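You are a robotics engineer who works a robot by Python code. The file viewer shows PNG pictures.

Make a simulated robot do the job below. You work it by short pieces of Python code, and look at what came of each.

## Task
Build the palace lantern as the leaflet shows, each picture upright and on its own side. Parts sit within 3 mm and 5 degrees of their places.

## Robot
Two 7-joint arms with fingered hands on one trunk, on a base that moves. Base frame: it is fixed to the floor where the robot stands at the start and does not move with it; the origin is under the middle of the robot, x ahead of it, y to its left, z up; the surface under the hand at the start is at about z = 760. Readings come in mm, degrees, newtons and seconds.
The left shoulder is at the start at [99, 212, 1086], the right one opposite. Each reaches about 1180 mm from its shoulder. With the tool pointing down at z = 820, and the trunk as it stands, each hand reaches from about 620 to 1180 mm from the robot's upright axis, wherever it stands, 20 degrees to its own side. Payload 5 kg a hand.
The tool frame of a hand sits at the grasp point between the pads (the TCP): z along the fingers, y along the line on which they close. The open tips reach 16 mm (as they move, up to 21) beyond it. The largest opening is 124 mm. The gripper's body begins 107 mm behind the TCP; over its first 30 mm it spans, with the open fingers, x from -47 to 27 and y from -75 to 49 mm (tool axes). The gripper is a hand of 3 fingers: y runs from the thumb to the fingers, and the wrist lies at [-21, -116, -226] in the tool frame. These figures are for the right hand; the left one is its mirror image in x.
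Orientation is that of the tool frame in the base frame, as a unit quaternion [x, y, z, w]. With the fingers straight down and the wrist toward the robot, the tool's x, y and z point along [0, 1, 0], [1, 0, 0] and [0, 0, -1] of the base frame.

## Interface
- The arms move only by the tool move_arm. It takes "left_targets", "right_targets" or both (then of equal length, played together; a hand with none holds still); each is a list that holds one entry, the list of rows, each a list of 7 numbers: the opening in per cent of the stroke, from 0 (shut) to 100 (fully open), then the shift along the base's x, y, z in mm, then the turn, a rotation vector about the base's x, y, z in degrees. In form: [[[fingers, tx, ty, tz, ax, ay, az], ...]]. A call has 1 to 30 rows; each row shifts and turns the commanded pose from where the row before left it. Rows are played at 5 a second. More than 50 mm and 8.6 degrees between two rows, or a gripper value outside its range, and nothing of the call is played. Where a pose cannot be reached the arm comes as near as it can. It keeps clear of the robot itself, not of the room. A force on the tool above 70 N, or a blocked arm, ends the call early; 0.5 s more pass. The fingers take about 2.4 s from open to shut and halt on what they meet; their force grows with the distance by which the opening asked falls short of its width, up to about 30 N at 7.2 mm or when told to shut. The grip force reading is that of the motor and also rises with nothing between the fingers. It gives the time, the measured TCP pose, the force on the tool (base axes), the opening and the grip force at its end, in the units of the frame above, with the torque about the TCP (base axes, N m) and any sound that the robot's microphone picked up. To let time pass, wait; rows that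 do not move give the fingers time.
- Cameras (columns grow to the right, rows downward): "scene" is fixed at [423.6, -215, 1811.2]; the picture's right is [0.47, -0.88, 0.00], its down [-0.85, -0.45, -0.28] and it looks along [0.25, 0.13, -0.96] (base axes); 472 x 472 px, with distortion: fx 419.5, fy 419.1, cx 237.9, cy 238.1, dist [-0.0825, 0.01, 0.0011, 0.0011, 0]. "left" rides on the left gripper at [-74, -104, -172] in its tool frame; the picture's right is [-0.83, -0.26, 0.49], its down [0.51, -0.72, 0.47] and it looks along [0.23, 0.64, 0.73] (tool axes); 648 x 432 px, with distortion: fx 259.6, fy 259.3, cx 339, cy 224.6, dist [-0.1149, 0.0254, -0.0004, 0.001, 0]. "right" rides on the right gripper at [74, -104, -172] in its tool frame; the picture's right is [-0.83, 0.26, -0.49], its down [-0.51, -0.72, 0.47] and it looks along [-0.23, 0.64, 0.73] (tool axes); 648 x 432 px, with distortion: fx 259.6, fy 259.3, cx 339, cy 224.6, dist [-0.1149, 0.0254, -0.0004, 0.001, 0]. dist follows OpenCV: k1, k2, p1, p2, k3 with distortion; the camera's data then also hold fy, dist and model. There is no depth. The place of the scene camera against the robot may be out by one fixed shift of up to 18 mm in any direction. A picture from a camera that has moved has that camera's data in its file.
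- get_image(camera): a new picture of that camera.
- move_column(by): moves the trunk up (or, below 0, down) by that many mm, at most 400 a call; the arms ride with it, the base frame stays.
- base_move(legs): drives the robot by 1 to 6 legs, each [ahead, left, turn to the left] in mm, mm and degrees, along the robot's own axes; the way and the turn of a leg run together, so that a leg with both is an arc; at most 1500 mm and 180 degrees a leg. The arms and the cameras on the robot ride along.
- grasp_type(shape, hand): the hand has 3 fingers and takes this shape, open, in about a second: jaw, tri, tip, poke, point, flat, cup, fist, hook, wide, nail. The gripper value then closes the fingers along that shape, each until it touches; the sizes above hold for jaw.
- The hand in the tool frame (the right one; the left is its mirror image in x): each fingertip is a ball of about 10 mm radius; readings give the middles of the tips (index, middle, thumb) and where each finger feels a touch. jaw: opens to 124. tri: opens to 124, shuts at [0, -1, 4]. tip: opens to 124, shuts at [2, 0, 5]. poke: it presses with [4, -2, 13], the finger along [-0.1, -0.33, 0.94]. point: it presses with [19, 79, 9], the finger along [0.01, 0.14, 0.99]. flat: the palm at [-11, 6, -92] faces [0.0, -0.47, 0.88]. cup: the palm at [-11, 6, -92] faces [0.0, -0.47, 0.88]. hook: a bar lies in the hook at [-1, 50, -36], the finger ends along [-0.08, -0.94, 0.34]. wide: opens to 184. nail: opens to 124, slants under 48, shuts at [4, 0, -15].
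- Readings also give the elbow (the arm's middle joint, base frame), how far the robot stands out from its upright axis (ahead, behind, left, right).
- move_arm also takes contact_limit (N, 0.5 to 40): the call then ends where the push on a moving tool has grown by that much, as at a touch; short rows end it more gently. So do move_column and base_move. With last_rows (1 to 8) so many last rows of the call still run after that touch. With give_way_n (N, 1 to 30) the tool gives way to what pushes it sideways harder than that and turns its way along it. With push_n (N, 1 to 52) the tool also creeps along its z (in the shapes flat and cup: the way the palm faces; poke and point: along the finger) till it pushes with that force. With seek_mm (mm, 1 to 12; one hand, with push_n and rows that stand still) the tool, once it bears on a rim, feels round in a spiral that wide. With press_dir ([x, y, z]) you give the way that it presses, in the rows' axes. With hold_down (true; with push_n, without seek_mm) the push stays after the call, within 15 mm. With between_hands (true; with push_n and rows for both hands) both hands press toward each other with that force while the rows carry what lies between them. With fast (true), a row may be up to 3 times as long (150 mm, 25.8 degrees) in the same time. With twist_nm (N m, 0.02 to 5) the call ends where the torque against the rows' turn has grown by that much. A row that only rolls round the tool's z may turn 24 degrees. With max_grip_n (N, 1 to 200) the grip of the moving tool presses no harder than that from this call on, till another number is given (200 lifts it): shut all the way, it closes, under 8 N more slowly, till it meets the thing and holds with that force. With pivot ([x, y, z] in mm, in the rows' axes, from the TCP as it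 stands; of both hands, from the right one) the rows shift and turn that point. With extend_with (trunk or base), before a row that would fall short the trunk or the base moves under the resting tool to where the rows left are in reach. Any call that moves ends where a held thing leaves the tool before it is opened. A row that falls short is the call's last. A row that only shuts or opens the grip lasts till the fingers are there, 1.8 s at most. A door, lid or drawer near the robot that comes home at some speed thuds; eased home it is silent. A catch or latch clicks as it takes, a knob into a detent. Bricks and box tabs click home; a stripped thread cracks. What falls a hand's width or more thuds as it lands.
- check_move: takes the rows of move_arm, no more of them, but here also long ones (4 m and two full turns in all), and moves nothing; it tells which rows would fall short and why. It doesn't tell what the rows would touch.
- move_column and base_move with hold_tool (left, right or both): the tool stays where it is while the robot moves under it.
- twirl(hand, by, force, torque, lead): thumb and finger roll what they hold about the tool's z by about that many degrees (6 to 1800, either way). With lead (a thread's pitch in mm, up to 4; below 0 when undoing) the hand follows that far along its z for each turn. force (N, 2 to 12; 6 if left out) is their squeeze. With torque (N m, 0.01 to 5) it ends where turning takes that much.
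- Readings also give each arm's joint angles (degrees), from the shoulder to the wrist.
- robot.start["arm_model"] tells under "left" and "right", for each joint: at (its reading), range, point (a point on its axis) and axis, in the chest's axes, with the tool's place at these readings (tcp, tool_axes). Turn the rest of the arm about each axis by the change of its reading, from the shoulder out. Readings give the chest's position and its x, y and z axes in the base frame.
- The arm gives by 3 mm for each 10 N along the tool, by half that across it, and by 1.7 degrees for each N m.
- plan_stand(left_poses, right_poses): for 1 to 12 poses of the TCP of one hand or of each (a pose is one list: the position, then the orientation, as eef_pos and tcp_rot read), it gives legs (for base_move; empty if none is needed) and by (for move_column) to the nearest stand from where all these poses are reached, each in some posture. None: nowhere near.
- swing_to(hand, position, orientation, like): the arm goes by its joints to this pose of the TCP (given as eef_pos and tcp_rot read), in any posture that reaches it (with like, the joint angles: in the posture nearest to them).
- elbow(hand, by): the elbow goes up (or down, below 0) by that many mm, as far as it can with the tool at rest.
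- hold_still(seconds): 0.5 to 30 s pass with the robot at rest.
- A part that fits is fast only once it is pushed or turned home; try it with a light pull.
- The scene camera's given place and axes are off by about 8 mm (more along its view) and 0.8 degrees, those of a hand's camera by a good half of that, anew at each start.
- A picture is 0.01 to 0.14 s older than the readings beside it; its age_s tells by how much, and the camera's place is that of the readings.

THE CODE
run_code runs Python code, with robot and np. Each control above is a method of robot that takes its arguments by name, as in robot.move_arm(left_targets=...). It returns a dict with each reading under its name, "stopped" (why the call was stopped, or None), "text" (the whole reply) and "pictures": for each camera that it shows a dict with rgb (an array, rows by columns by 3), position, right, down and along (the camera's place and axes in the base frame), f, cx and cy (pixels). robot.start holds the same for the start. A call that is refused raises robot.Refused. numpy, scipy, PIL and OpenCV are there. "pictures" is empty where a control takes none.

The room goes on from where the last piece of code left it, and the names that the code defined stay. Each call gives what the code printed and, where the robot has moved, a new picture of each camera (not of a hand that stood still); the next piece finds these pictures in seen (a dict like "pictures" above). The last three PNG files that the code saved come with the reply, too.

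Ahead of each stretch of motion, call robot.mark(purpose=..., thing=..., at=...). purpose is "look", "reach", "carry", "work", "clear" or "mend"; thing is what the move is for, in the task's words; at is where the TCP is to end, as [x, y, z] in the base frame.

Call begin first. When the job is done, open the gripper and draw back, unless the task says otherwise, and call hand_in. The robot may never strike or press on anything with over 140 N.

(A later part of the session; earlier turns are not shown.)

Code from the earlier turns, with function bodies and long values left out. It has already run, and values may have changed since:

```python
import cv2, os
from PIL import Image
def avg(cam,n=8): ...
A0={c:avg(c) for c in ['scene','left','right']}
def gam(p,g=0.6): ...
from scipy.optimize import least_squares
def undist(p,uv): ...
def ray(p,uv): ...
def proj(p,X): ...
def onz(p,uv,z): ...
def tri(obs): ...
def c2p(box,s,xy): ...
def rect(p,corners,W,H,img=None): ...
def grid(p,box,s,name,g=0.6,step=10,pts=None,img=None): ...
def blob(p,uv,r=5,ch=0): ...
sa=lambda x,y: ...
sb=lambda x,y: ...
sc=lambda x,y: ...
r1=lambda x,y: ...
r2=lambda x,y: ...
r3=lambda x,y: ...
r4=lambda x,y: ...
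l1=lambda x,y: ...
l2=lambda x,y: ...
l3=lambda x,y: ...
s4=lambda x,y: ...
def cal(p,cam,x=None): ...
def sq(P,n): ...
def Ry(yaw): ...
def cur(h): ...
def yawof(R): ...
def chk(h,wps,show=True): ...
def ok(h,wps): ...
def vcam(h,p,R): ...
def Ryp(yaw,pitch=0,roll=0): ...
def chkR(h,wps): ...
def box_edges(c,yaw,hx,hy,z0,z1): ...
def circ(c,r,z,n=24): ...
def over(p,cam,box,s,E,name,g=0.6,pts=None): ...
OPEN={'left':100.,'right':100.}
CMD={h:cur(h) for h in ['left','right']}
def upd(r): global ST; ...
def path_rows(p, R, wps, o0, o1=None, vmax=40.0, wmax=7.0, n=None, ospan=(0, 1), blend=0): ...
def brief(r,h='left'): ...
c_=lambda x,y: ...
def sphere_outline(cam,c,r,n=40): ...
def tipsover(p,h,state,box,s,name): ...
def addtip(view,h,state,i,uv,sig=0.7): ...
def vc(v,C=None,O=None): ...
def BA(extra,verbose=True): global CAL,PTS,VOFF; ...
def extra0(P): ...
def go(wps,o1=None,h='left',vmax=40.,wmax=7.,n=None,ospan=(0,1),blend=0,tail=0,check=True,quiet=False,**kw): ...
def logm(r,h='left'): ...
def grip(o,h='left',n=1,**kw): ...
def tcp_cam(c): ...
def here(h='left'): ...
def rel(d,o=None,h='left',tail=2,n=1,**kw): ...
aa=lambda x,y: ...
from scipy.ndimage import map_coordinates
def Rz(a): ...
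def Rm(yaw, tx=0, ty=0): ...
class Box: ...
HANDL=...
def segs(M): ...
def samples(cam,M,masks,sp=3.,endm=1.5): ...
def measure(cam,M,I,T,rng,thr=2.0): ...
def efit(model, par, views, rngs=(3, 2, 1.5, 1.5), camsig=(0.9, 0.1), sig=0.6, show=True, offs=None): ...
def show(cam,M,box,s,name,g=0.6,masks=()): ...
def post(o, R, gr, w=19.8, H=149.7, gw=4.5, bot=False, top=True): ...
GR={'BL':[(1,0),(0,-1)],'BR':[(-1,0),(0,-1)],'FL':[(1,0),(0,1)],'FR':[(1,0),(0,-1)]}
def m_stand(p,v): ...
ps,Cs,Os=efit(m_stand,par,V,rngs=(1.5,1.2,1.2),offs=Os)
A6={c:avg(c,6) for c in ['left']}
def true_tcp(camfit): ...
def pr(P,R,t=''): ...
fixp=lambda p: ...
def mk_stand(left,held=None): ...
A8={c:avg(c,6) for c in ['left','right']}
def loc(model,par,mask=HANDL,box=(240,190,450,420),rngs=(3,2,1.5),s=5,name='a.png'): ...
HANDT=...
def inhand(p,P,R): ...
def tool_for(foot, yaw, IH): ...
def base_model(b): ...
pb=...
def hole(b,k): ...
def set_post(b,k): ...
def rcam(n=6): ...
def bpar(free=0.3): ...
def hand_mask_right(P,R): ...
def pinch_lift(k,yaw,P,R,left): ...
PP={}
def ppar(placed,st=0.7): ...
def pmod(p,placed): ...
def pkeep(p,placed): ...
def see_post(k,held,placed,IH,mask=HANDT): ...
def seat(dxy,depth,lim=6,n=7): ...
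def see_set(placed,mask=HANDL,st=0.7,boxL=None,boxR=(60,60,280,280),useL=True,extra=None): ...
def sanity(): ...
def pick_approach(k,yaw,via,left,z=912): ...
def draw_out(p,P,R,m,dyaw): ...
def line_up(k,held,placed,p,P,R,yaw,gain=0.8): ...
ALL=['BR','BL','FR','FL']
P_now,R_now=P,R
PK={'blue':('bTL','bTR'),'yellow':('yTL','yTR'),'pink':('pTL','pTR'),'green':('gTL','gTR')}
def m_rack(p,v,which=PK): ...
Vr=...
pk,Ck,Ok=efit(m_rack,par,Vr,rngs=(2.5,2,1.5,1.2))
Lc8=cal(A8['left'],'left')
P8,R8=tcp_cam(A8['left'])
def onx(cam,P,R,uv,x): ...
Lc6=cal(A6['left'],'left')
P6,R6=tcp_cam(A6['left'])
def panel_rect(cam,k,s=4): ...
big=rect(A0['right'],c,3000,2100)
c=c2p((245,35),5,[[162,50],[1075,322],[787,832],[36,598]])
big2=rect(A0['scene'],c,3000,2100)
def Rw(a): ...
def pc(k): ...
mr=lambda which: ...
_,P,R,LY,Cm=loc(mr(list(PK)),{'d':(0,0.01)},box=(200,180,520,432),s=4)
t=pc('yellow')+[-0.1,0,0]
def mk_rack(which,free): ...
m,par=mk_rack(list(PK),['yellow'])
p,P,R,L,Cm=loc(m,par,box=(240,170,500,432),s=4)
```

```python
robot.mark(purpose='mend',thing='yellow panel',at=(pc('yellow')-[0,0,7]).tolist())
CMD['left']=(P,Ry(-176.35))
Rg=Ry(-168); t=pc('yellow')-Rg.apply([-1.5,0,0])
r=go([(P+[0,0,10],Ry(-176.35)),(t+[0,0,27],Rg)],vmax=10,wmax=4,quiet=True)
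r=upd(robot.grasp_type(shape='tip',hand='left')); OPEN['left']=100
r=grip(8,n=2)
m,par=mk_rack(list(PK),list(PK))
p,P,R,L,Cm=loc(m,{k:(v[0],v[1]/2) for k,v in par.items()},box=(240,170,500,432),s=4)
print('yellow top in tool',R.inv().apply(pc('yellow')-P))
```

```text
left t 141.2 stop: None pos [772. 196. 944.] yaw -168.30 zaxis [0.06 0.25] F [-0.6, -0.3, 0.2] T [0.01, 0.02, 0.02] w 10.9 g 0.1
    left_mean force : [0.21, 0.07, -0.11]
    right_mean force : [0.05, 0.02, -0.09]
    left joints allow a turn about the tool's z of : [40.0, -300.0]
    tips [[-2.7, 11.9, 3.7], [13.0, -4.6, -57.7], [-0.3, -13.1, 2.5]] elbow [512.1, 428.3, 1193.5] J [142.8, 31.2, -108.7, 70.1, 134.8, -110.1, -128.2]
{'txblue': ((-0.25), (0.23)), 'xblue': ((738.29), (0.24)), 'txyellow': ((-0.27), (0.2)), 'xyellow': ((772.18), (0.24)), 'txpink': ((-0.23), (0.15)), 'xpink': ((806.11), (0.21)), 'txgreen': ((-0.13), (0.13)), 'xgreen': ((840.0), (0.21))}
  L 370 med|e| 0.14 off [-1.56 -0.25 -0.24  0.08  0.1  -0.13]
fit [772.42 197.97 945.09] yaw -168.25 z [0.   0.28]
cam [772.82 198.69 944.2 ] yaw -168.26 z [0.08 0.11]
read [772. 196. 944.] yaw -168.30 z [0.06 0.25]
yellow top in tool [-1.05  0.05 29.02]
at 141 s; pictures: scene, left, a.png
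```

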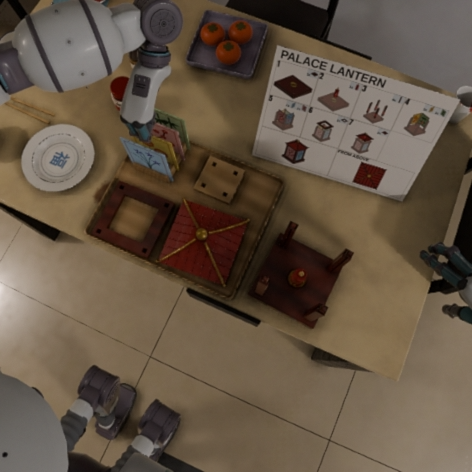

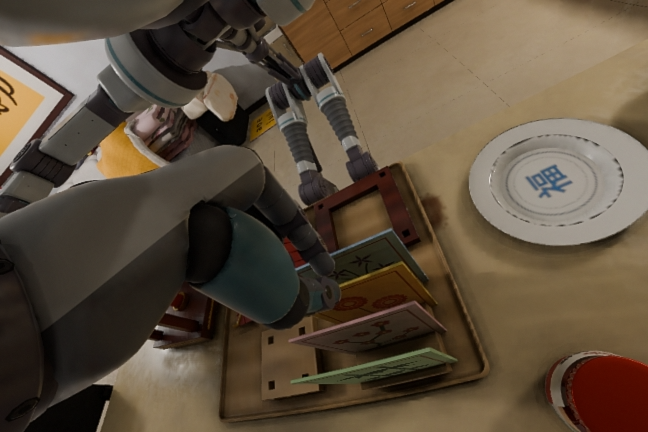

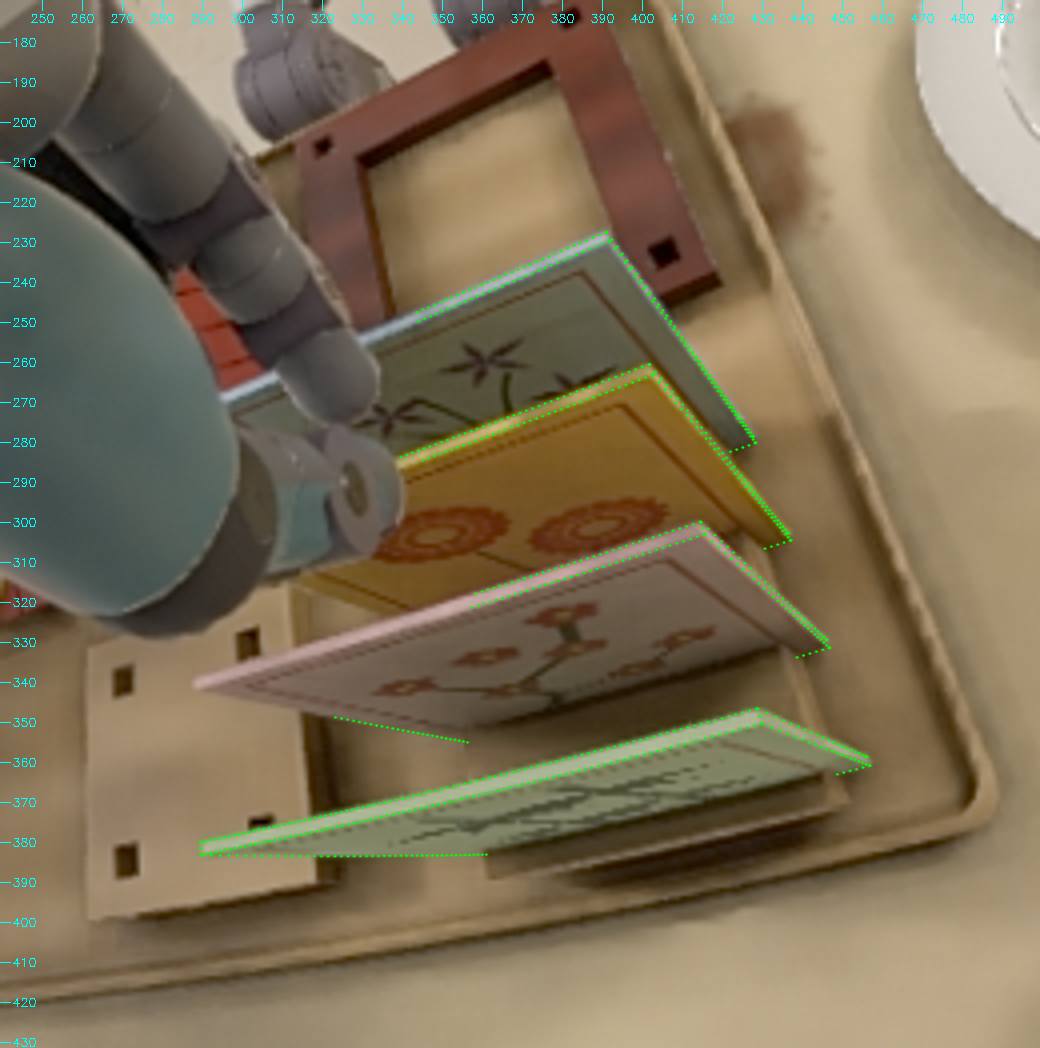

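```python
CMD['left']=(P,Ry(-168.25))
r=go([(np.r_[P[:2],907.5],Ry(-168.25))],o1=10,ospan=(0,0.01),vmax=6,contact_limit=2.5,tail=1)
p,P,R,L,Cm=loc(m,{k:(v[0],v[1]/2) for k,v in par.items()},box=(240,170,500,432),s=4)
print('yellow top in tool',R.inv().apply(pc('yellow')-P))
```

```text
left t 143.5 stop: None pos [772.8 197.9 908.1] yaw -168.30 zaxis [0.06 0.25] F [1.3, -0.3, 0.8] T [-0.02, 0.01, 0.01] w 11.4 g 0.1
    left_touch : [[-5.7, 35.8, -10.0], None, None]
    left joints allow a turn about the tool's z of : [50.0, -130.0]
    tips [[-2.0, 15.0, 6.0], [12.2, -3.4, -57.8], [-0.6, -17.1, 4.5]] elbow [515.3, 432.3, 1172.9] J [140.3, 31.4, -108.8, 70.7, 133.1, -107.9, -128.9]
    cmd [772.42 197.97 907.5 ] mount [ -73.82 -104.4  -170.51]
{'txblue': ((-0.12), (0.23)), 'xblue': ((738.25), (0.24)), 'txyellow': ((-0.05), (0.18)), 'xyellow': ((772.22), (0.22)), 'txpink': ((-0.04), (0.15)), 'xpink': ((806.26), (0.2)), 'txgreen': ((0.01), (0.12)), 'xgreen': ((839.81), (0.2))}
  L 397 med|e| 0.17 off [-1.55  0.07 -0.8   0.03  0.1  -0.05]
fit [773.11 198.27 907.54] yaw -168.27 z [-0.01  0.24]
cam [772.81 198.98 906.41] yaw -168.24 z [-0.    0.12]
read [772.8 197.9 908.1] yaw -168.30 z [0.06 0.25]
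yellow top in tool [-1.06  0.75 -8.53]
at 143 s; pictures: scene, left, a.png
```

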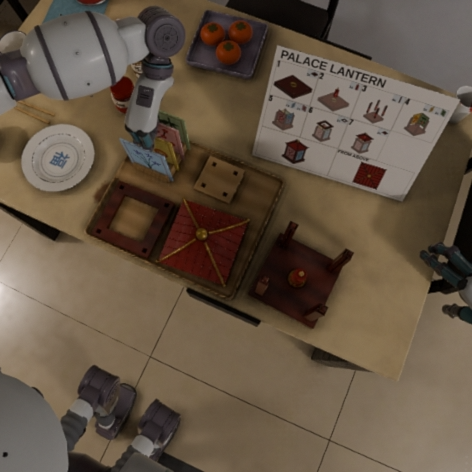

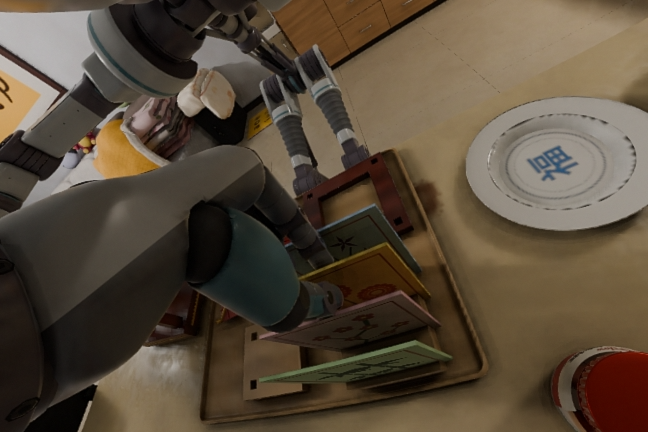

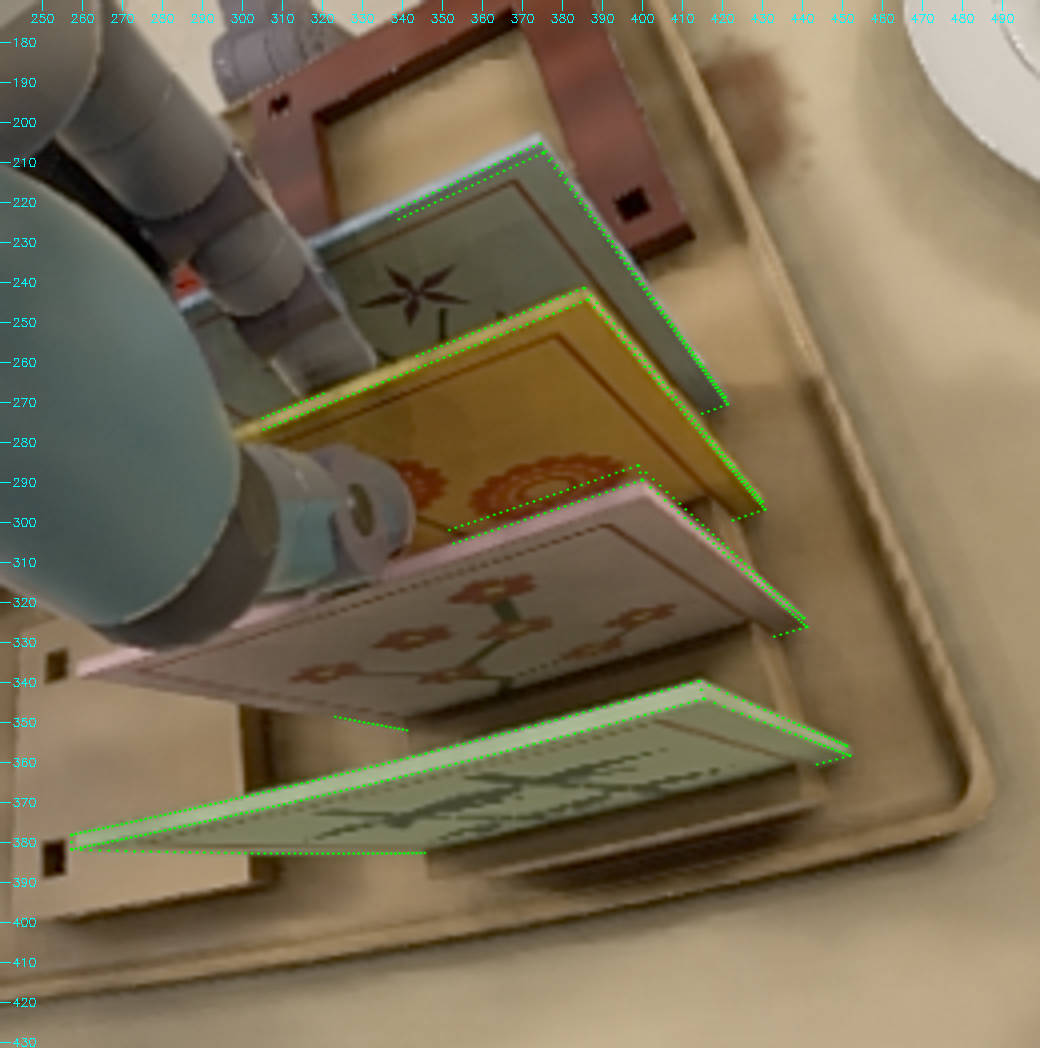

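```python
r=grip(0,n=2,max_grip_n=14)
m,par=mk_rack(list(PK),list(PK)); par.update({'yawyellow':(3.5,2),'yyellow':(pk['yyellow'],1),'tyyellow':(0,1)})
for k in ['blue','pink']: par['tx'+k]=({'blue':-0.7,'pink':0.7}[k],2)
p,P,R,L,Cm=loc(m,par,mask=HANDT,box=(240,170,500,432),s=4,rngs=(4,3,2,1.5))
```

```text
left t 145.2 stop: None pos [772.5 196.5 907.6] yaw -168.14 zaxis [0.07 0.09] F [-2.5, -2.0, -0.3] T [0.0, 0.05, 0.04] w 0.1 g 13.9
    left_mean force : [-1.45, -0.82, 0.24]
    left_touch : [[-4.4, -2.2, 5.2], None, [-1.7, -4.8, 3.1]]
    right_mean force : [-0.06, 0.02, -0.05]
    left joints allow a turn about the tool's z of : [50.0, -130.0]
    tips [[-4.9, 4.1, 4.5], [12.8, -5.1, -67.2], [0.0, -12.2, 2.8]] elbow [515.3, 432.3, 1172.9] J [140.3, 31.5, -108.8, 70.8, 133.2, -107.8, -128.8]
{'txblue': ((-1.11), (0.26)), 'xblue': ((738.58), (0.44)), 'txyellow': ((0.27), (0.25)), 'xyellow': ((772.28), (0.46)), 'txpink': ((1.04), (0.15)), 'xpink': ((805.99), (0.33)), 'txgreen': ((0.09), (0.13)), 'xgreen': ((839.82), (0.34)), 'yawyellow': ((3.77), (0.29)), 'yyellow': ((198.51), (0.39)), 'tyyellow': ((0.48), (0.19))}
  L 454 med|e| 0.17 off [-1.4  -0.29  0.03  0.07  0.06 -0.02]
fit [772.44 197.34 907.5 ] yaw -168.22 z [-0.08  0.19]
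cam [773.04 198.19 906.75] yaw -168.17 z [-0.03  0.12]
read [772.5 196.5 907.6] yaw -168.14 z [0.07 0.09]
at 145 s; pictures: scene, left, a.png
```

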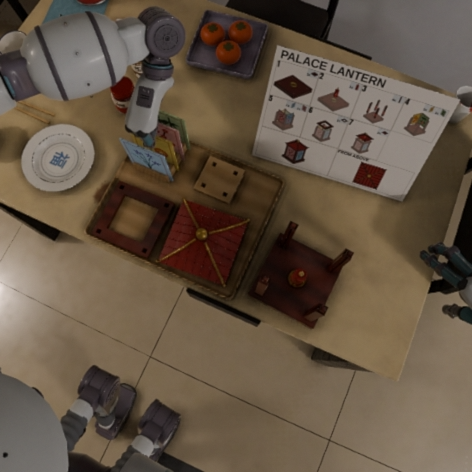

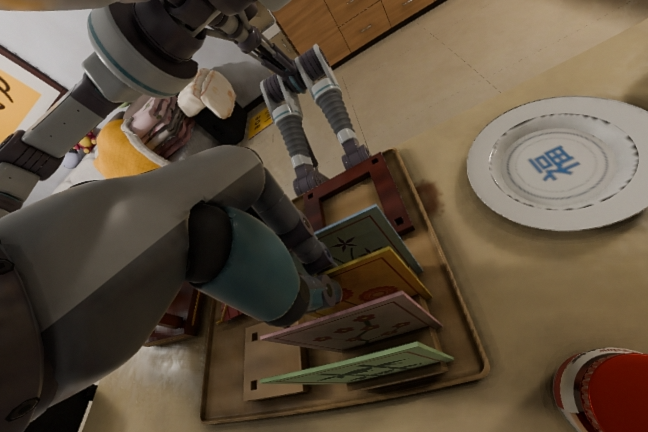

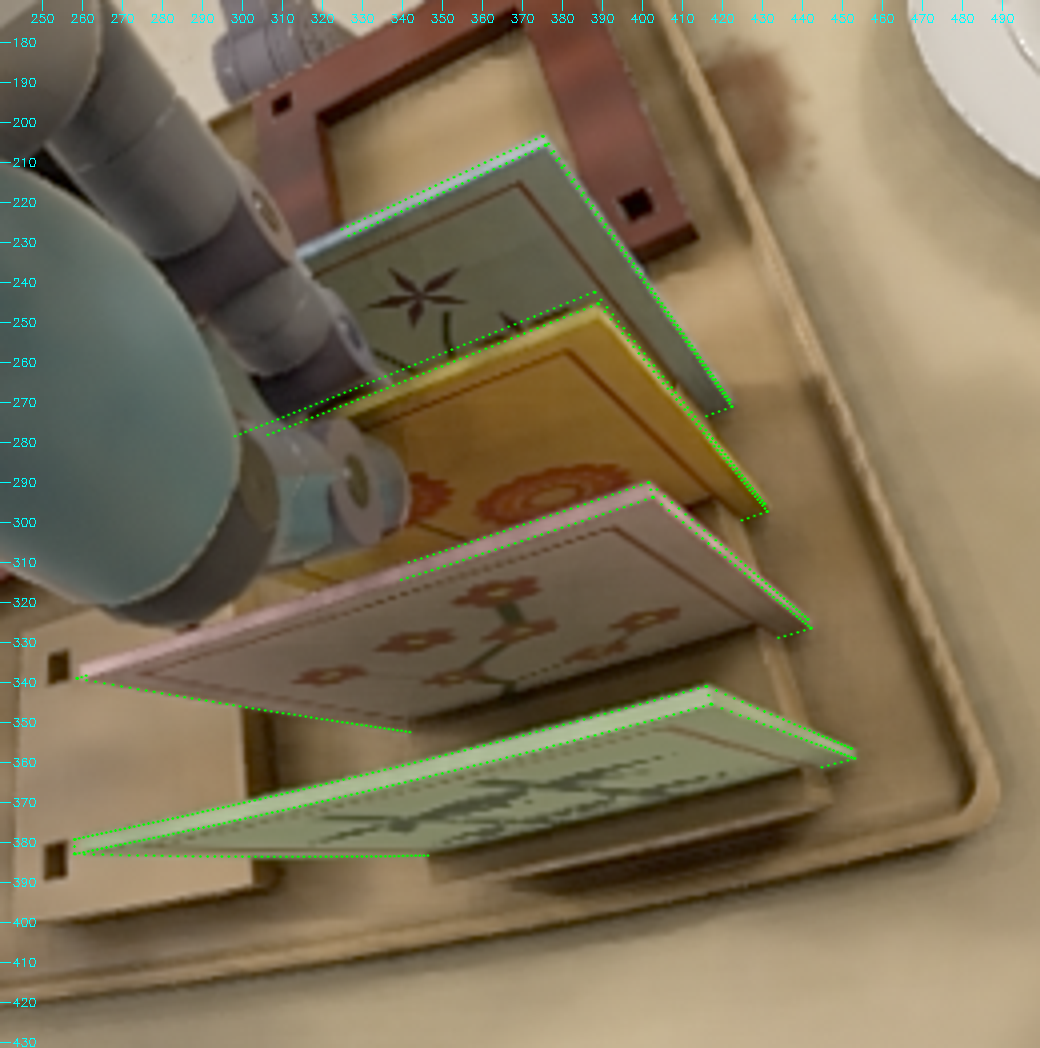

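```python
robot.mark(purpose='carry',thing='yellow panel',at=[650.8,-197.8,930])
CMD['left']=(P,Ry(-168.2))
r=go([(P+[-2.5,0,2],Ry(-167.5)),(P+[-3,0,45],Ry(-166))],vmax=6,contact_limit=4,tail=1)
def panel(f,yaw,tx,ty):
    return Box(f,Rm(yaw,0,0)@Rm(0,tx,ty),[-1.25,-59.6,0],[1.25,59.6,147.9])
def mk_rack2(which):
    m0,par=mk_rack(which,which)
    return (lambda p,v:m0(p,v)+[Box(np.array([p['x'],p['y'],p['z']]),Rm(p['yaw'],p['tx'],p['ty']),[-1.25,-59.6,0],[1.25,59.6,147.9])]),par
L=avg('left',6); P,R=tcp_cam(L)
m,par=mk_rack2(['blue','pink','green'])
g={k:v[0] for k,v in par.items()}; g.update(x=P[0]+3.5,y=P[1]+1.5,z=P[2]-139.3,yaw=5.5,tx=0,ty=0)
show(cal(L,'left'),m(g,0),(230,170,500,432),4,'a.png',masks=[HANDT]);
```

```text
left t 147.7 stop: None pos [770.2 197.2 952.3] yaw -166.10 zaxis [-0.09  0.07] F [0.8, -0.5, 0.5] T [0.01, -0.01, 0.0] w 0.1 g 14.5
    left_touch : [[-2.6, -1.9, 5.2], None, [-2.4, -5.0, 3.8]]
    left joints allow a turn about the tool's z of : [50.0, -300.0]
    tips [[-4.0, 3.8, 4.8], [13.3, -2.4, -70.9], [0.4, -13.1, 4.0]] elbow [511.7, 433.2, 1194.7] J [142.4, 31.8, -107.6, 70.4, 135.3, -109.8, -125.8]
    cmd [769.44 197.34 952.5 ] mount [ -74.03 -103.44 -171.91]
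at 148 s; pictures: scene, left, a.png
```

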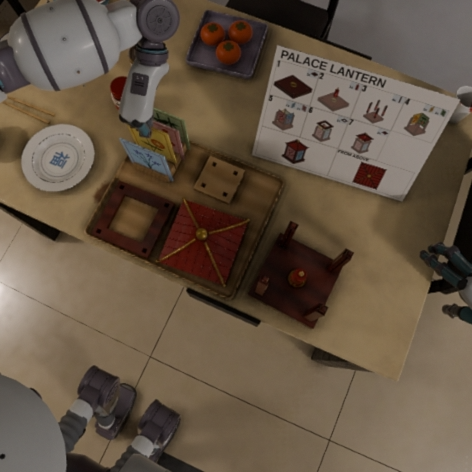

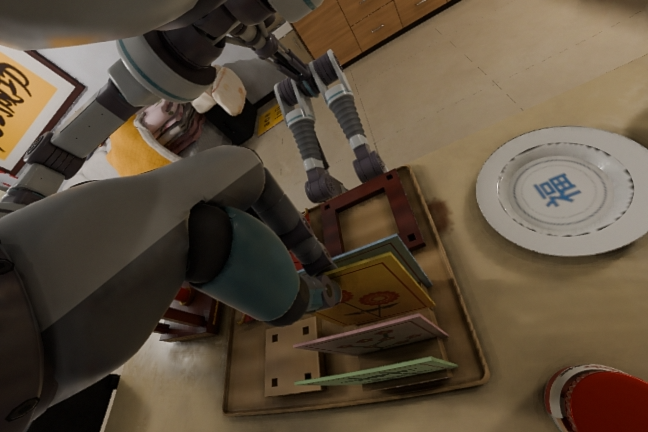

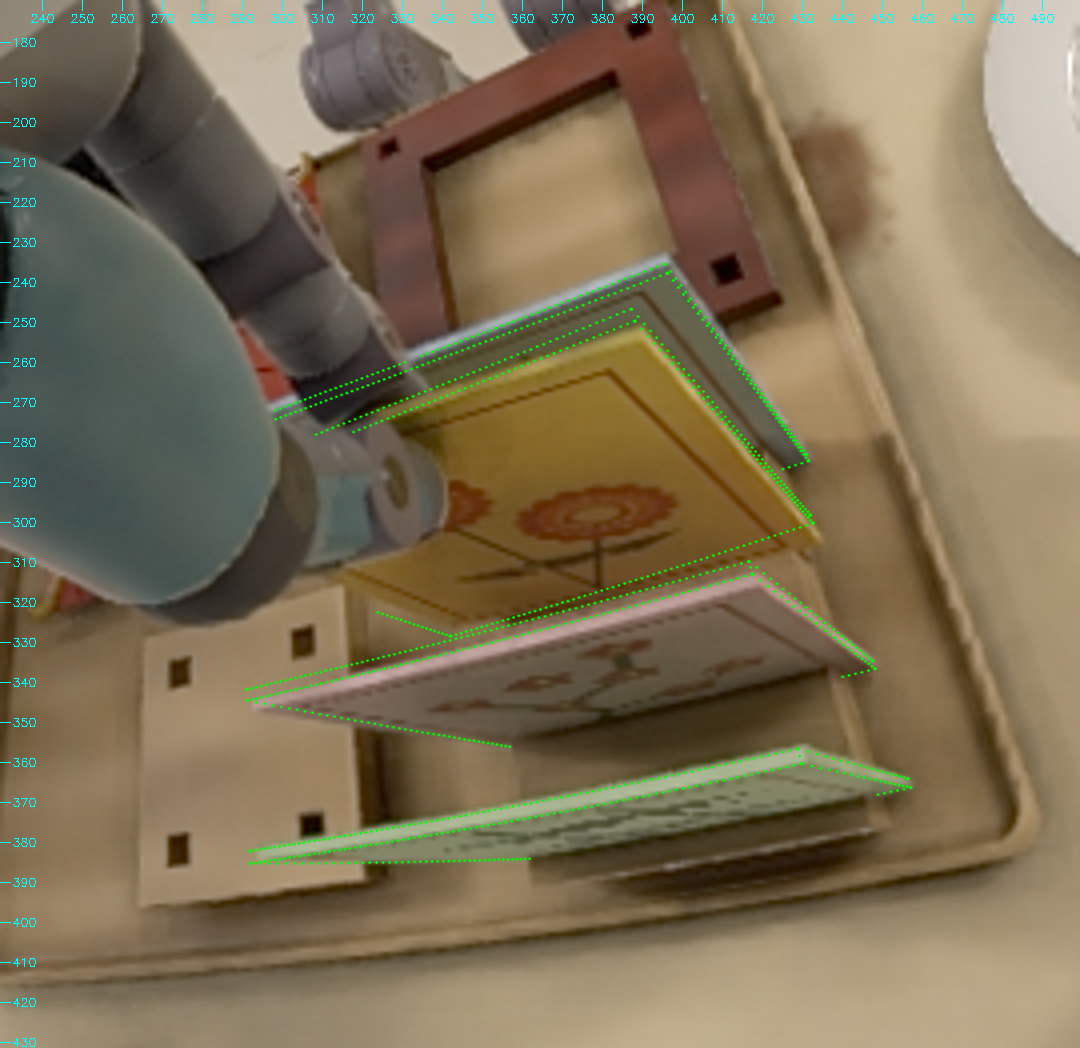

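```python
r=go([(CMD['left'][0]+[0,0,125],CMD['left'][1])],vmax=22,tail=1)
L=avg('left',6); P,R=tcp_cam(L)
grid(L,(260,220,460,350),6,'a.png');
```

```text
left t 149.9 stop: None pos [ 769.1  197.2 1075.3] yaw -165.87 zaxis [ 0.02 -0.16] F [1.1, 0.6, -0.6] T [-0.02, -0.01, -0.01] w 0.1 g 14.3
    left_touch : [[-2.4, -1.4, 5.4], None, [-1.8, -5.5, 5.1]]
    left joints allow a turn about the tool's z of : [30.0, -300.0]
    tips [[-4.0, 3.8, 4.8], [13.3, -2.4, -70.9], [0.5, -13.0, 3.3]] elbow [491.0, 405.0, 1282.2] J [155.3, 27.5, -117.4, 64.6, 146.7, -115.1, -128.6]
    cmd [ 769.44  197.34 1077.5 ] mount [ -75.67 -103.77 -172.45]
at 150 s; pictures: scene, left, a.png
```

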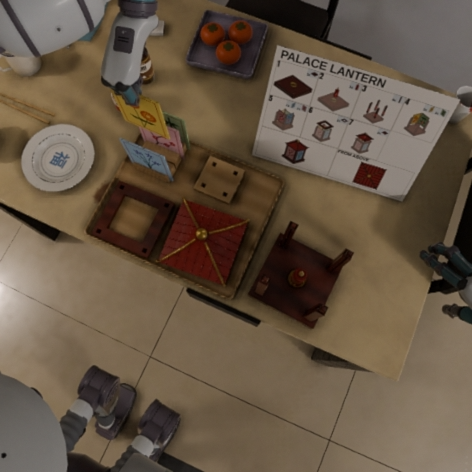

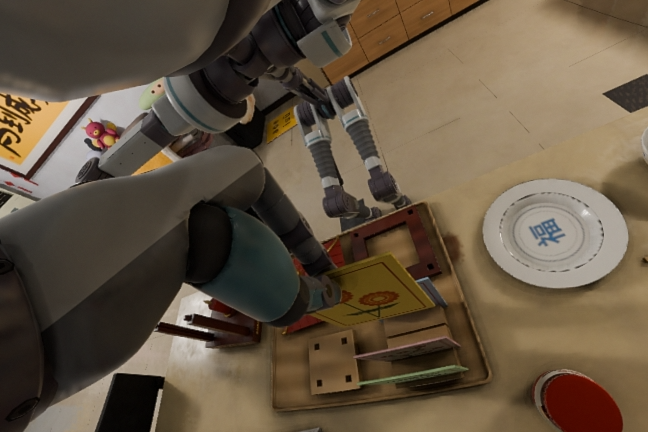

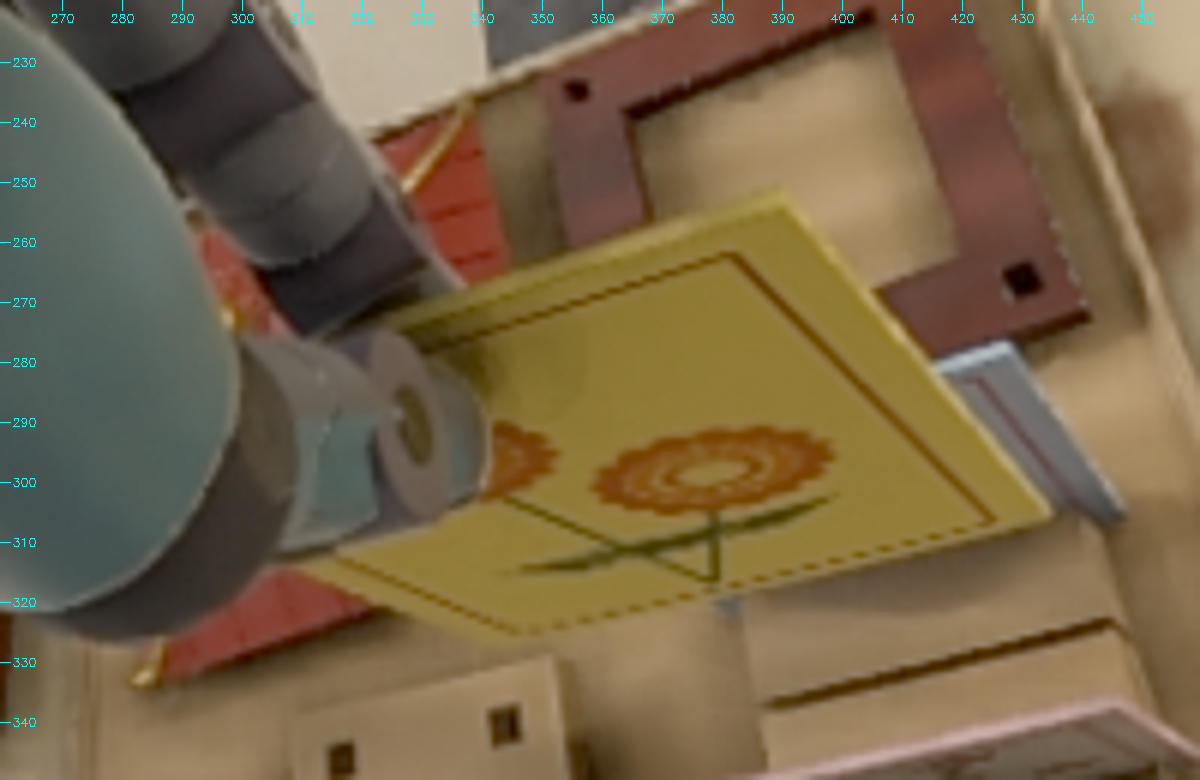

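```python
def pbox(p): return Box(np.array([p['x'],p['y'],p['z']]),Rm(p['yaw'],p['tx'],p['ty']),[-1.25,-59.6,0],[1.25,59.6,147.9])
def pose2par(f,Q,s=(3,3,2,3,2,2)):
    up=Q[:,2]; tx,ty=np.degrees(up[:2]); Y=Rm(0,tx,ty).T@Q
    return dict(zip(['x','y','z','yaw','tx','ty'],zip([*f,np.degrees(np.arctan2(Y[1,0],Y[0,0])),tx,ty],s)))
def panel_inhand(L,IH0,mask=HANDT,rngs=(6,4,3,2,1.2),name='a.png'):
    P,R=tcp_cam(L); par=pose2par(P+R.apply(IH0[0]),R.as_matrix()@IH0[1],(5,5,2,4,3,3))
    p,C,O=efit(lambda p,v:[pbox(p)],par,{'L':('left',L,[mask])},rngs=rngs,camsig=(0.001,0.001))
    I=inhand(p,P,R); top=I[0]+I[1]@[0,0,147.9]; print('foot in tool',I[0],'top in tool',top,'normal',I[1][:,0],'up',I[1][:,2])
    show(C['L'],[pbox(p)],(260,220,460,350),6,name,masks=[mask]); return I
IH0=inhand(dict(x=P[0]+7,y=P[1]+2,z=P[2]-139.3,yaw=2.5,tx=-1.3,ty=0),P,R)
IH=panel_inhand(L,IH0)
```

```text
{'x': ((772.58), (0.41)), 'y': ((203.82), (0.46)), 'z': ((932.17), (1.59)), 'yaw': ((0.87), (0.19)), 'tx': ((-1.67), (0.18)), 'ty': ((-1.03), (0.2))}
  L 133 med|e| 0.33 off [-0. -0. -0.  0. -0.  0.]
foot in tool [ -2.48  -5.61 143.15] top in tool [-0.62 -0.56 -4.66] normal [ 0.23 -0.97 -0.03] up [ 0.01  0.03 -1.  ]
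at 150 s; pictures: a.png
```

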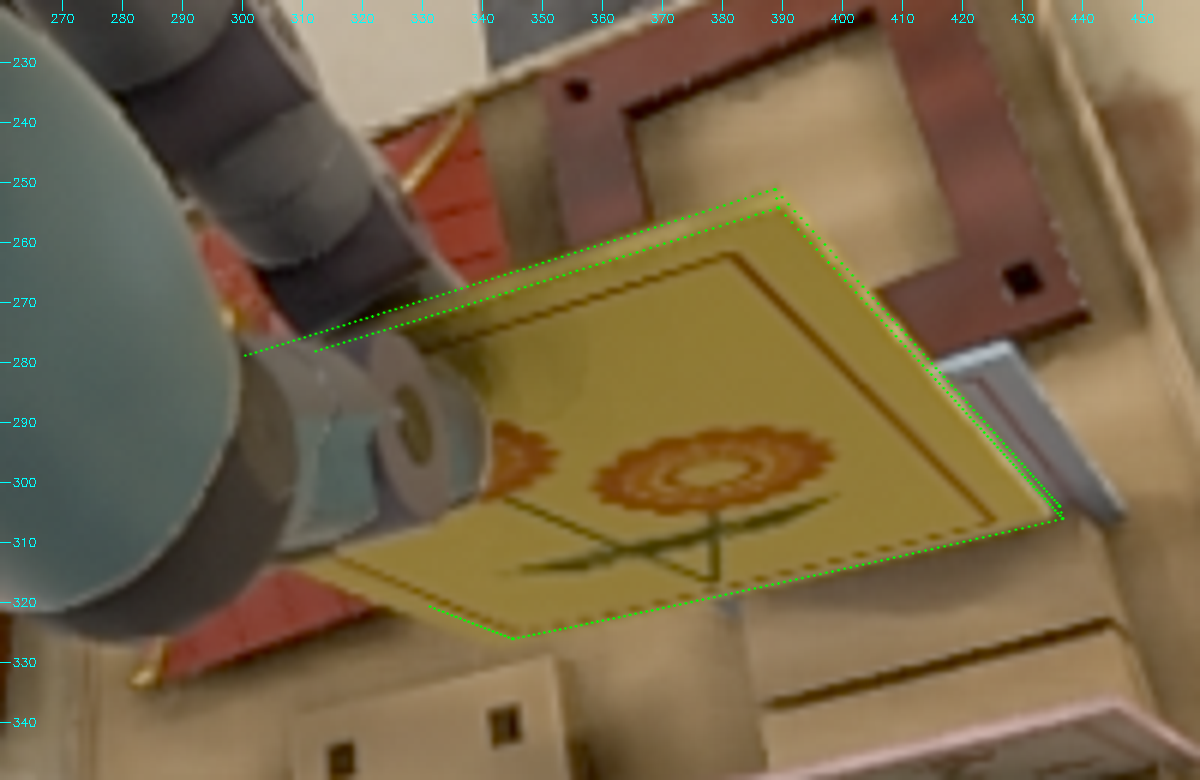

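```python
class Ridge(tuple): pass
def kinds(M):
    K=[]
    for m in M:
        if isinstance(m,Box):
            if m.use: K+=[0]*len(m.edges())
        else: K.append(1 if isinstance(m,Ridge) else 0)
    return np.array(K)
_measure0=measure
def measure(cam,M,I,T,rng,thr=2.0):
    q,n,good,w=_measure0(cam,M,I,T,rng,thr); k=kinds(M)[I]==1
    if k.any():
        E=segs(M); I2=I[k];T2=T[k]; X=E[I2,0]+T2[:,None]*(E[I2,1]-E[I2,0]); uv=proj(cam,X); nn=n[k]; t=np.c_[nn[:,1],-nn[:,0]]
        img=(cam['f32'] if 'f32' in cam else cam['rgb'].astype(float))[...,1]
        off=np.arange(-rng-2,rng+2.01,0.25); prof=0
        for a in (-2,-1,0,1,2):
            Pp=uv[:,None]+off[None,:,None]*nn[:,None]+a*t[:,None]; prof=prof+map_coordinates(img,[Pp[...,1],Pp[...,0]],order=1,mode='nearest')/5
        g=np.minimum(prof[:,:-12],prof[:,12:])-prof[:,6:-6]; o=off[6:-6]
        j=(g*np.exp(-0.5*(o/(1.2*rng))**2)).argmax(1); ii=np.arange(len(j)); gm=g[ii,j]
        g2=(prof[:,:-12]+prof[:,12:])/2-prof[:,6:-6]
        ww=np.clip(g2-0.5*g2[ii,j][:,None],0,None)*(np.abs(o[None]-o[j][:,None])<=1.0); e=(ww*o).sum(1)/np.maximum(ww.sum(1),1e-9)
        q[k]=uv+e[:,None]*nn; good[k]=(gm>2)&(j>0)&(j<len(o)-1); w[k]=np.clip(gm/6,0.3,1.3)
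    return q,n,good,w
PB=dict(bi=9.,bt=9.,bb=9.,W=119.3,H=147.9,t=2.5)
def pmodel(f,Q,b=PB):
    f=np.array(f,float); M=[Box(f,Q,[-b['t']/2,-b['W']/2,0],[b['t']/2,b['W']/2,b['H']])]
    for s_ in(-1,1):
        x=s_*(b['t']/2+0.05); y=b['W']/2-b['bi']; c=[f+Q@np.array(v) for v in [(x,y,b['bb']),(x,y,b['H']-b['bt']),(x,-y,b['H']-b['bt']),(x,-y,b['bb'])]]
        M+=[Ridge((c[i],c[(i+1)%4])) for i in range(4)]
    return M
def m_rack3(p,v):
    M=[]
    for k in PK: M+=pmodel([p['x'+k],p['y'+k],p['z0']],Rm(p['yaw'+k],p['tx'+k],0),p)
    c=np.array([(pk['xblue']+pk['xgreen'])/2,(pk['yblue']+pk['ygreen'])/2,768]); M.append(Box(c,Rz(3.6),[-62,-51,0],[62,51,32],use=False))
    if v!='LY':
        for k in GR: M+=[Box([ps['x'+k],ps['y'+k],ps['zt']],Rm(ps['yaw'+k]),[-9.9,-9.9,-149.7],[9.9,9.9,0])]
    return M
par={'z0':(768.2,1),'W':(119.3,1),'t':(2.5,.5),'H':(147.9,1),'bi':(9,2),'bt':(9,2),'bb':(9,.01)}
for k in PK: par.update({'x'+k:(pk['x'+k],.7),'y'+k:(pk['y'+k],.7),'yaw'+k:(3.55,.3),'tx'+k:(0,.2)})
V3={k:Vr[k] for k in ['L0','L2','L3','L6']}; V3['LY']=('left',LY,[HANDL])
p3,C3,O3=efit(m_rack3,par,V3,rngs=(2,1.5,1.2),offs={**Ok,'LY':np.array([-1.84,.35,-.13,.22,.14,-.16])})
PB.update({k:p3[k] for k in ['bi','bt','W','H','t']}); PB['bb']=PB['bt']
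def pm(p): return pmodel([p['x'],p['y'],p['z']],Rm(p['yaw'],p['tx'],p['ty']))
def pnp_panel(L,IH0,pts):
    P,R=tcp_cam(L); cam=cal(L,'left'); par=pose2par(P+R.apply(IH0[0]),R.as_matrix()@IH0[1],(6,6,1.,6,4,4)); n=list(par); x0=np.array([par[k][0] for k in n]); s0=np.array([par[k][1] for k in n])
    def res(x):
        Q=Rm(*x[3:]); return np.r_[((proj(cam,[x[:3]+Q@np.array(a) for a,b in pts])-np.array([b for a,b in pts]))/0.5).ravel(),(x-x0)/s0]
    s=least_squares(res,x0); print('pnp',s.fun.round(1)); return inhand(dict(zip(n,s.x)),P,R)
def panel_inhand(L,IH0,mask=HANDT,rngs=(2,1.5,1.2),name='a.png'):
    P,R=tcp_cam(L); par=pose2par(P+R.apply(IH0[0]),R.as_matrix()@IH0[1],(4,4,1.5,4,3,3))
    p,C,O=efit(lambda p,v:pm(p),par,{'L':('left',L,[mask])},rngs=rngs,camsig=(0.001,0.001))
    I=inhand(p,P,R); top=I[0]+I[1]@[0,0,147.9]; print('foot in tool',I[0],'top in tool',top,'normal',I[1][:,0],'up',I[1][:,2])
    show(C['L'],pm(p),(260,220,460,350),6,name,masks=[mask]); return I
a=lambda x,y:c2p((260,220),6,(x,y))
IH1=pnp_panel(L,IH0,[((1.25,59.6,147.9),a(786,205)),((1.25,59.6,0),a(1050,519)),((1.25,-59.6,0),a(512,648))])
IH=panel_inhand(L,IH1)
```

```text
{'z0': ((767.94), (0.55)), 'W': ((119.37), (0.17)), 't': ((2.52), (0.04)), 'H': ((148.31), (0.55)), 'bi': ((9.53), (0.07)), 'bt': ((7.75), (0.1)), 'xblue': ((737.95), (0.11)), 'yblue': ((196.91), (0.15)), 'yawblue': ((3.54), (0.04)), 'txblue': ((0.03), (0.05)), 'xyellow': ((771.94), (0.18)), 'yyellow': ((199.14), (0.15)), 'yawyellow': ((3.56), (0.06)), 'txyellow': ((0.03), (0.07)), 'xpink': ((805.88), (0.19)), 'ypink': ((201.29), (0.16)), 'yawpink': ((3.56), (0.06)), 'txpink': ((0.03), (0.08)), 'xgreen': ((839.83), (0.23)), 'ygreen': ((203.29), (0.16)), 'yawgreen': ((3.68), (0.07)), 'txgreen': ((0.03), (0.09))}
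  L0 941 med|e| 0.12 off [-0.86  0.53 -0.21  0.12  0.02 -0.07]
  L2 778 med|e| 0.16 off [-0.53  0.2  -0.21  0.09  0.05  0.07]
  L3 813 med|e| 0.11 off [ 0.84  1.23 -0.46  0.14  0.06 -0.07]
  L6 711 med|e| 0.16 off [-0.96  1.32  0.05 -0.01 -0.02  0.05]
  LY 533 med|e| 0.12 off [-1.48 -0.21 -0.14  0.15  0.06 -0.16]
pnp [-0.3  0.1  2.5 -0.7 -2.7  0.3 -0.2  0.1 -1.6 -0.1 -0.  -0.1]
{'x': ((773.78), (0.23)), 'y': ((202.27), (0.29)), 'z': ((934.84), (0.93)), 'yaw': ((2.08), (0.14)), 'tx': ((-1.36), (0.11)), 'ty': ((-0.02), (0.11))}
  L 196 med|e| 0.12 off [ 0.  0.  0. -0.  0. -0.]
foot in tool [ -0.67  -6.4  140.48] top in tool [-1.14 -2.75 -7.38] normal [ 0.21 -0.98 -0.02] up [-0.    0.02 -1.  ]
at 150 s; pictures: a.png
```

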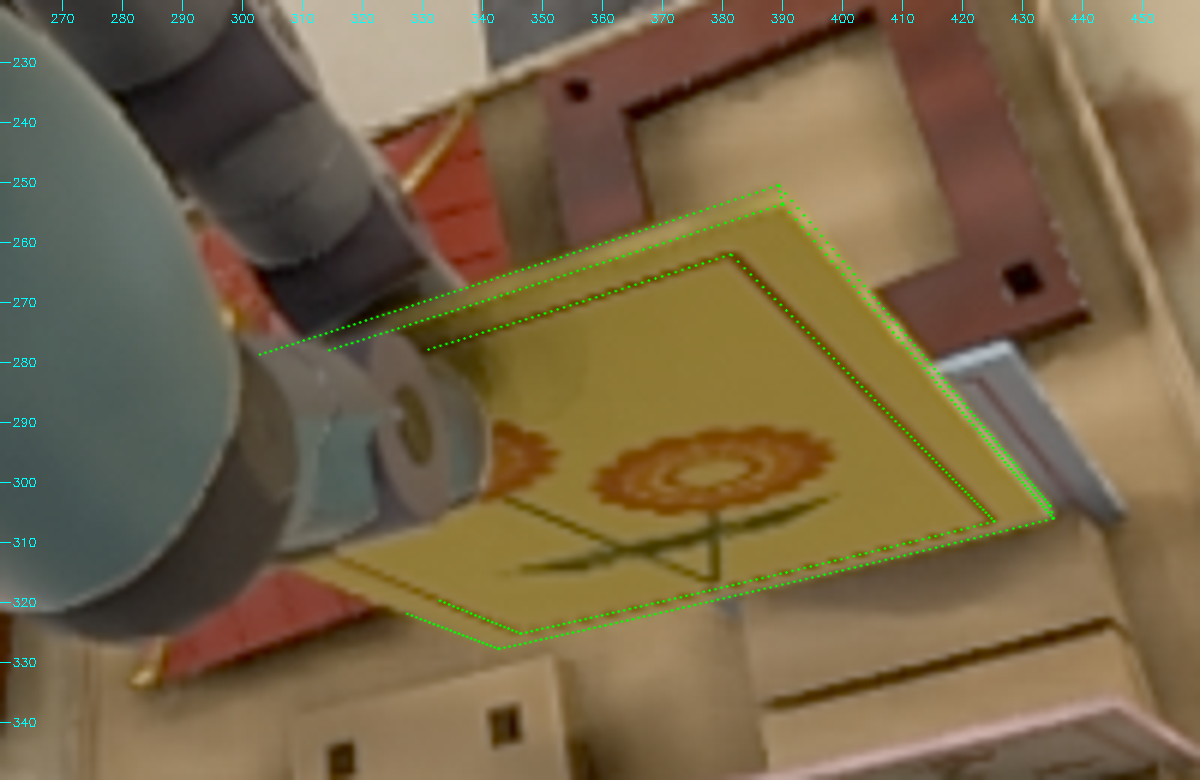

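```python
HANDP=np.array([[0,210],[110,172],[225,140],[262,145],[275,170],[305,210],[325,245],[341,268],[325,274],[333,277],[345,290],[343,304],[326,313],[304,317],[282,330],[255,322],[185,300],[120,375],[50,410],[0,432]])
def groove(p,k,d):
    Q=Rm(p['yaw'+k],p['tx'+k],p['ty'+k]); return np.array([p['x'+k],p['y'+k],p['bz']])+Q@[7.5*d[0],7.5*d[1],149.7]
SIDE={'left':('FL','BL',(1,0)),'right':('FR','BR',(1,0)),'front':('FR','FL',(0,1)),'back':('BR','BL',(0,1))}
def slot(p,side):
    a,b,d=SIDE[side]; A=groove(p,a,d);B=groove(p,b,(-d[0],-d[1])); return A,B,(A+B)/2,np.degrees(np.arctan2(*(B-A)[[1,0]]))-90
pp={**pb,**{k:v[0] for k,v in ppar(ALL).items()}}
A_,B_,c_s,yw=slot(pp,'left'); print(A_,B_,c_s,yw)
Pt,Rt=tool_for(c_s+[0,0,23],yw+180,IH); pr(Pt,Rt)
CMD['left']=(np.array([769.4,197.3,1076.]),CMD['left'][1])
r=go([((750,130,1125),Ry(-150)),(Pt+[0,15,25],Rt),(Pt,Rt)],blend=0.7,vmax=35,wmax=6,tail=2); print(sanity())
SETP={}
def setp_model(p):
    M=[]
    for sd in SETP:
        a,b,d=SIDE[sd]; f=(hole(p,a)+hole(p,b))/2; M+=pmodel(f,Rz(p['byaw']+(90 if d==(1,0) else 0)))
    return M
def see_panel(side,IH,mask=HANDP,rngs=(3,2,1.5,1.2),st=0.25):
    L=avg('left',8);Rr=rcam(8); P,R=tcp_cam(L)
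    I=panel_inhand(L,IH,mask,rngs=(3,2,1.5))
    par={**bpar(),**ppar(ALL,st),**pose2par(P+R.apply(I[0]),R.as_matrix()@I[1],(2,2,2,1,1,1))}
    mod=lambda p,v:base_model(p)+pmod(p,ALL)+pm(p)+setp_model(p)
    mr=hand_mask_right(P,R)
    p,C,O=efit(mod,par,{'L':('left',L,[mask]),'R':('right',Rr,[mr])},rngs=rngs,camsig=(0.9,0.1),show=False); pkeep(p,ALL)
    print({k:round(float(p[k]),2) for k in ['bx','by','byaw','x','y','z','yaw','tx','ty']},'off',O['L'],O['R'])
    print({k:{a:round(float(v),2) for a,v in PP[k].items()} for k in SIDE[side][:2]})
    P,R=true_tcp(C['L']); pr(P,R,'fit'); pr(*cur('left'),'read')
    A,B,c,yw=slot(p,side); u=(B-A)/np.linalg.norm(B-A); n=np.array([-u[1],u[0],0]); Q=Rm(p['yaw'],p['tx'],p['ty']); f=np.array([p['x'],p['y'],p['z']])
    cs=sorted([f+Q@[0,s_*PB['W']/2,0] for s_ in(-1,1)],key=lambda q:q@u)
    print('u',u,'n',n,'groove floors apart %.2f'%(np.linalg.norm(B-A)+5),'along %.2f'%((f-c)@u),'across A %.2f B %.2f'%((cs[0]-A)@n,(cs[1]-B)@n),'height A %.2f B %.2f'%(cs[0][2]-A[2],cs[1][2]-B[2]))
    ims=[]
    for cam,mk,h,s in [(C['L'],mask,28,7),(C['R'],mr,28,7)]:
        row=[]
        for q in (A,B):
            uu,vv=proj(cam,q+[0,0,10])[0].astype(int); uu=int(np.clip(uu,h,648-h));vv=int(np.clip(vv,h,432-h))
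            row.append(grid(cam,(uu-h,vv-h,uu+h,vv+h),s,'a.png')); row.append(show(cam,mod(p,0),(uu-h,vv-h,uu+h,vv+h),s,'a.png',masks=[mk]))
        ims.append(np.hstack(row))
    Image.fromarray(np.vstack(ims)).save('a.png'); show(C['R'],mod(p,0),(60,0,320,280),3.5,'b.png',masks=[mr])
    return p,P,R,f-c
p,P,R,d=see_panel('left',IH)
```

```text
[ 593.77 -197.99  939.97] [ 708.13 -198.12  939.97] [ 650.95 -198.05  939.97] -90.06528367508557
 [ 652.66 -200.69 1103.56] yaw -77.98 z [ 0.11 -1.42]
left t 154.0 stop: None pos [ 654.3 -200.7 1102.9] yaw -77.82 zaxis [ 0.03 -1.38] F [1.0, -0.3, -0.5] T [-0.01, 0.03, 0.03] w 0.1 g 14.4
    left_mean force : [0.27, -0.11, -0.12]
    left_touch : [[-2.6, -2.7, 4.3], None, [-1.6, -5.4, 3.9]]
    right_mean force : [0.02, -0.38, -0.05]
    left joints allow a turn about the tool's z of : [150.0, -190.0]
    tips [[-5.4, 4.5, 4.6], [13.3, -2.4, -70.9], [0.5, -13.0, 3.3]] elbow [514.7, 341.5, 1285.8] J [152.6, 20.1, -93.0, 96.2, 116.6, -55.0, -1.8]
    cmd [ 652.66 -200.69 1103.56] mount [ -73.12 -105.86 -172.92]
[ 1.1   0.72 -0.38]
{'x': ((649.56), (0.29)), 'y': ((-194.35), (0.25)), 'z': ((962.9), (0.86)), 'yaw': ((88.63), (0.15)), 'tx': ((0.56), (0.11)), 'ty': ((-0.99), (0.1))}
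  L 180 med|e| 0.09 off [-0. -0.  0.  0. -0.  0.]
foot in tool [ -1.99  -9.03 140.37] top in tool [-1.7  -2.55 -7.39] normal [ 0.23 -0.97 -0.04] up [ 0.    0.04 -1.  ]
{'bx': 650.48, 'by': -262.86, 'byaw': -0.27, 'x': 649.31, 'y': -195.68, 'z': 962.91, 'yaw': 88.72, 'tx': 0.49, 'ty': -0.8} off [ 0.35 -0.36  0.12  0.14 -0.06 -0.12] [-0.42  0.48 -0.12  0.04  0.01  0.09]
{'FL': {'x': 586.21, 'y': -197.59, 'yaw': -0.81, 'tx': -0.06, 'ty': 0.11}, 'BL': {'x': 715.81, 'y': -197.75, 'yaw': -1.52, 'tx': 0.1, 'ty': 0.02}}
fit [ 652.82 -200.03 1103.61] yaw -77.80 z [ 0.05 -1.62]
read [ 654.3 -200.7 1102.9] yaw -77.82 z [ 0.03 -1.38]
u [ 1. -0.  0.] n [0. 1. 0.] groove floors apart 120.03 along -1.75 across A 3.06 B 0.49 height A 23.46 B 22.39
at 154 s; pictures: scene, left, a.png, b.png
```

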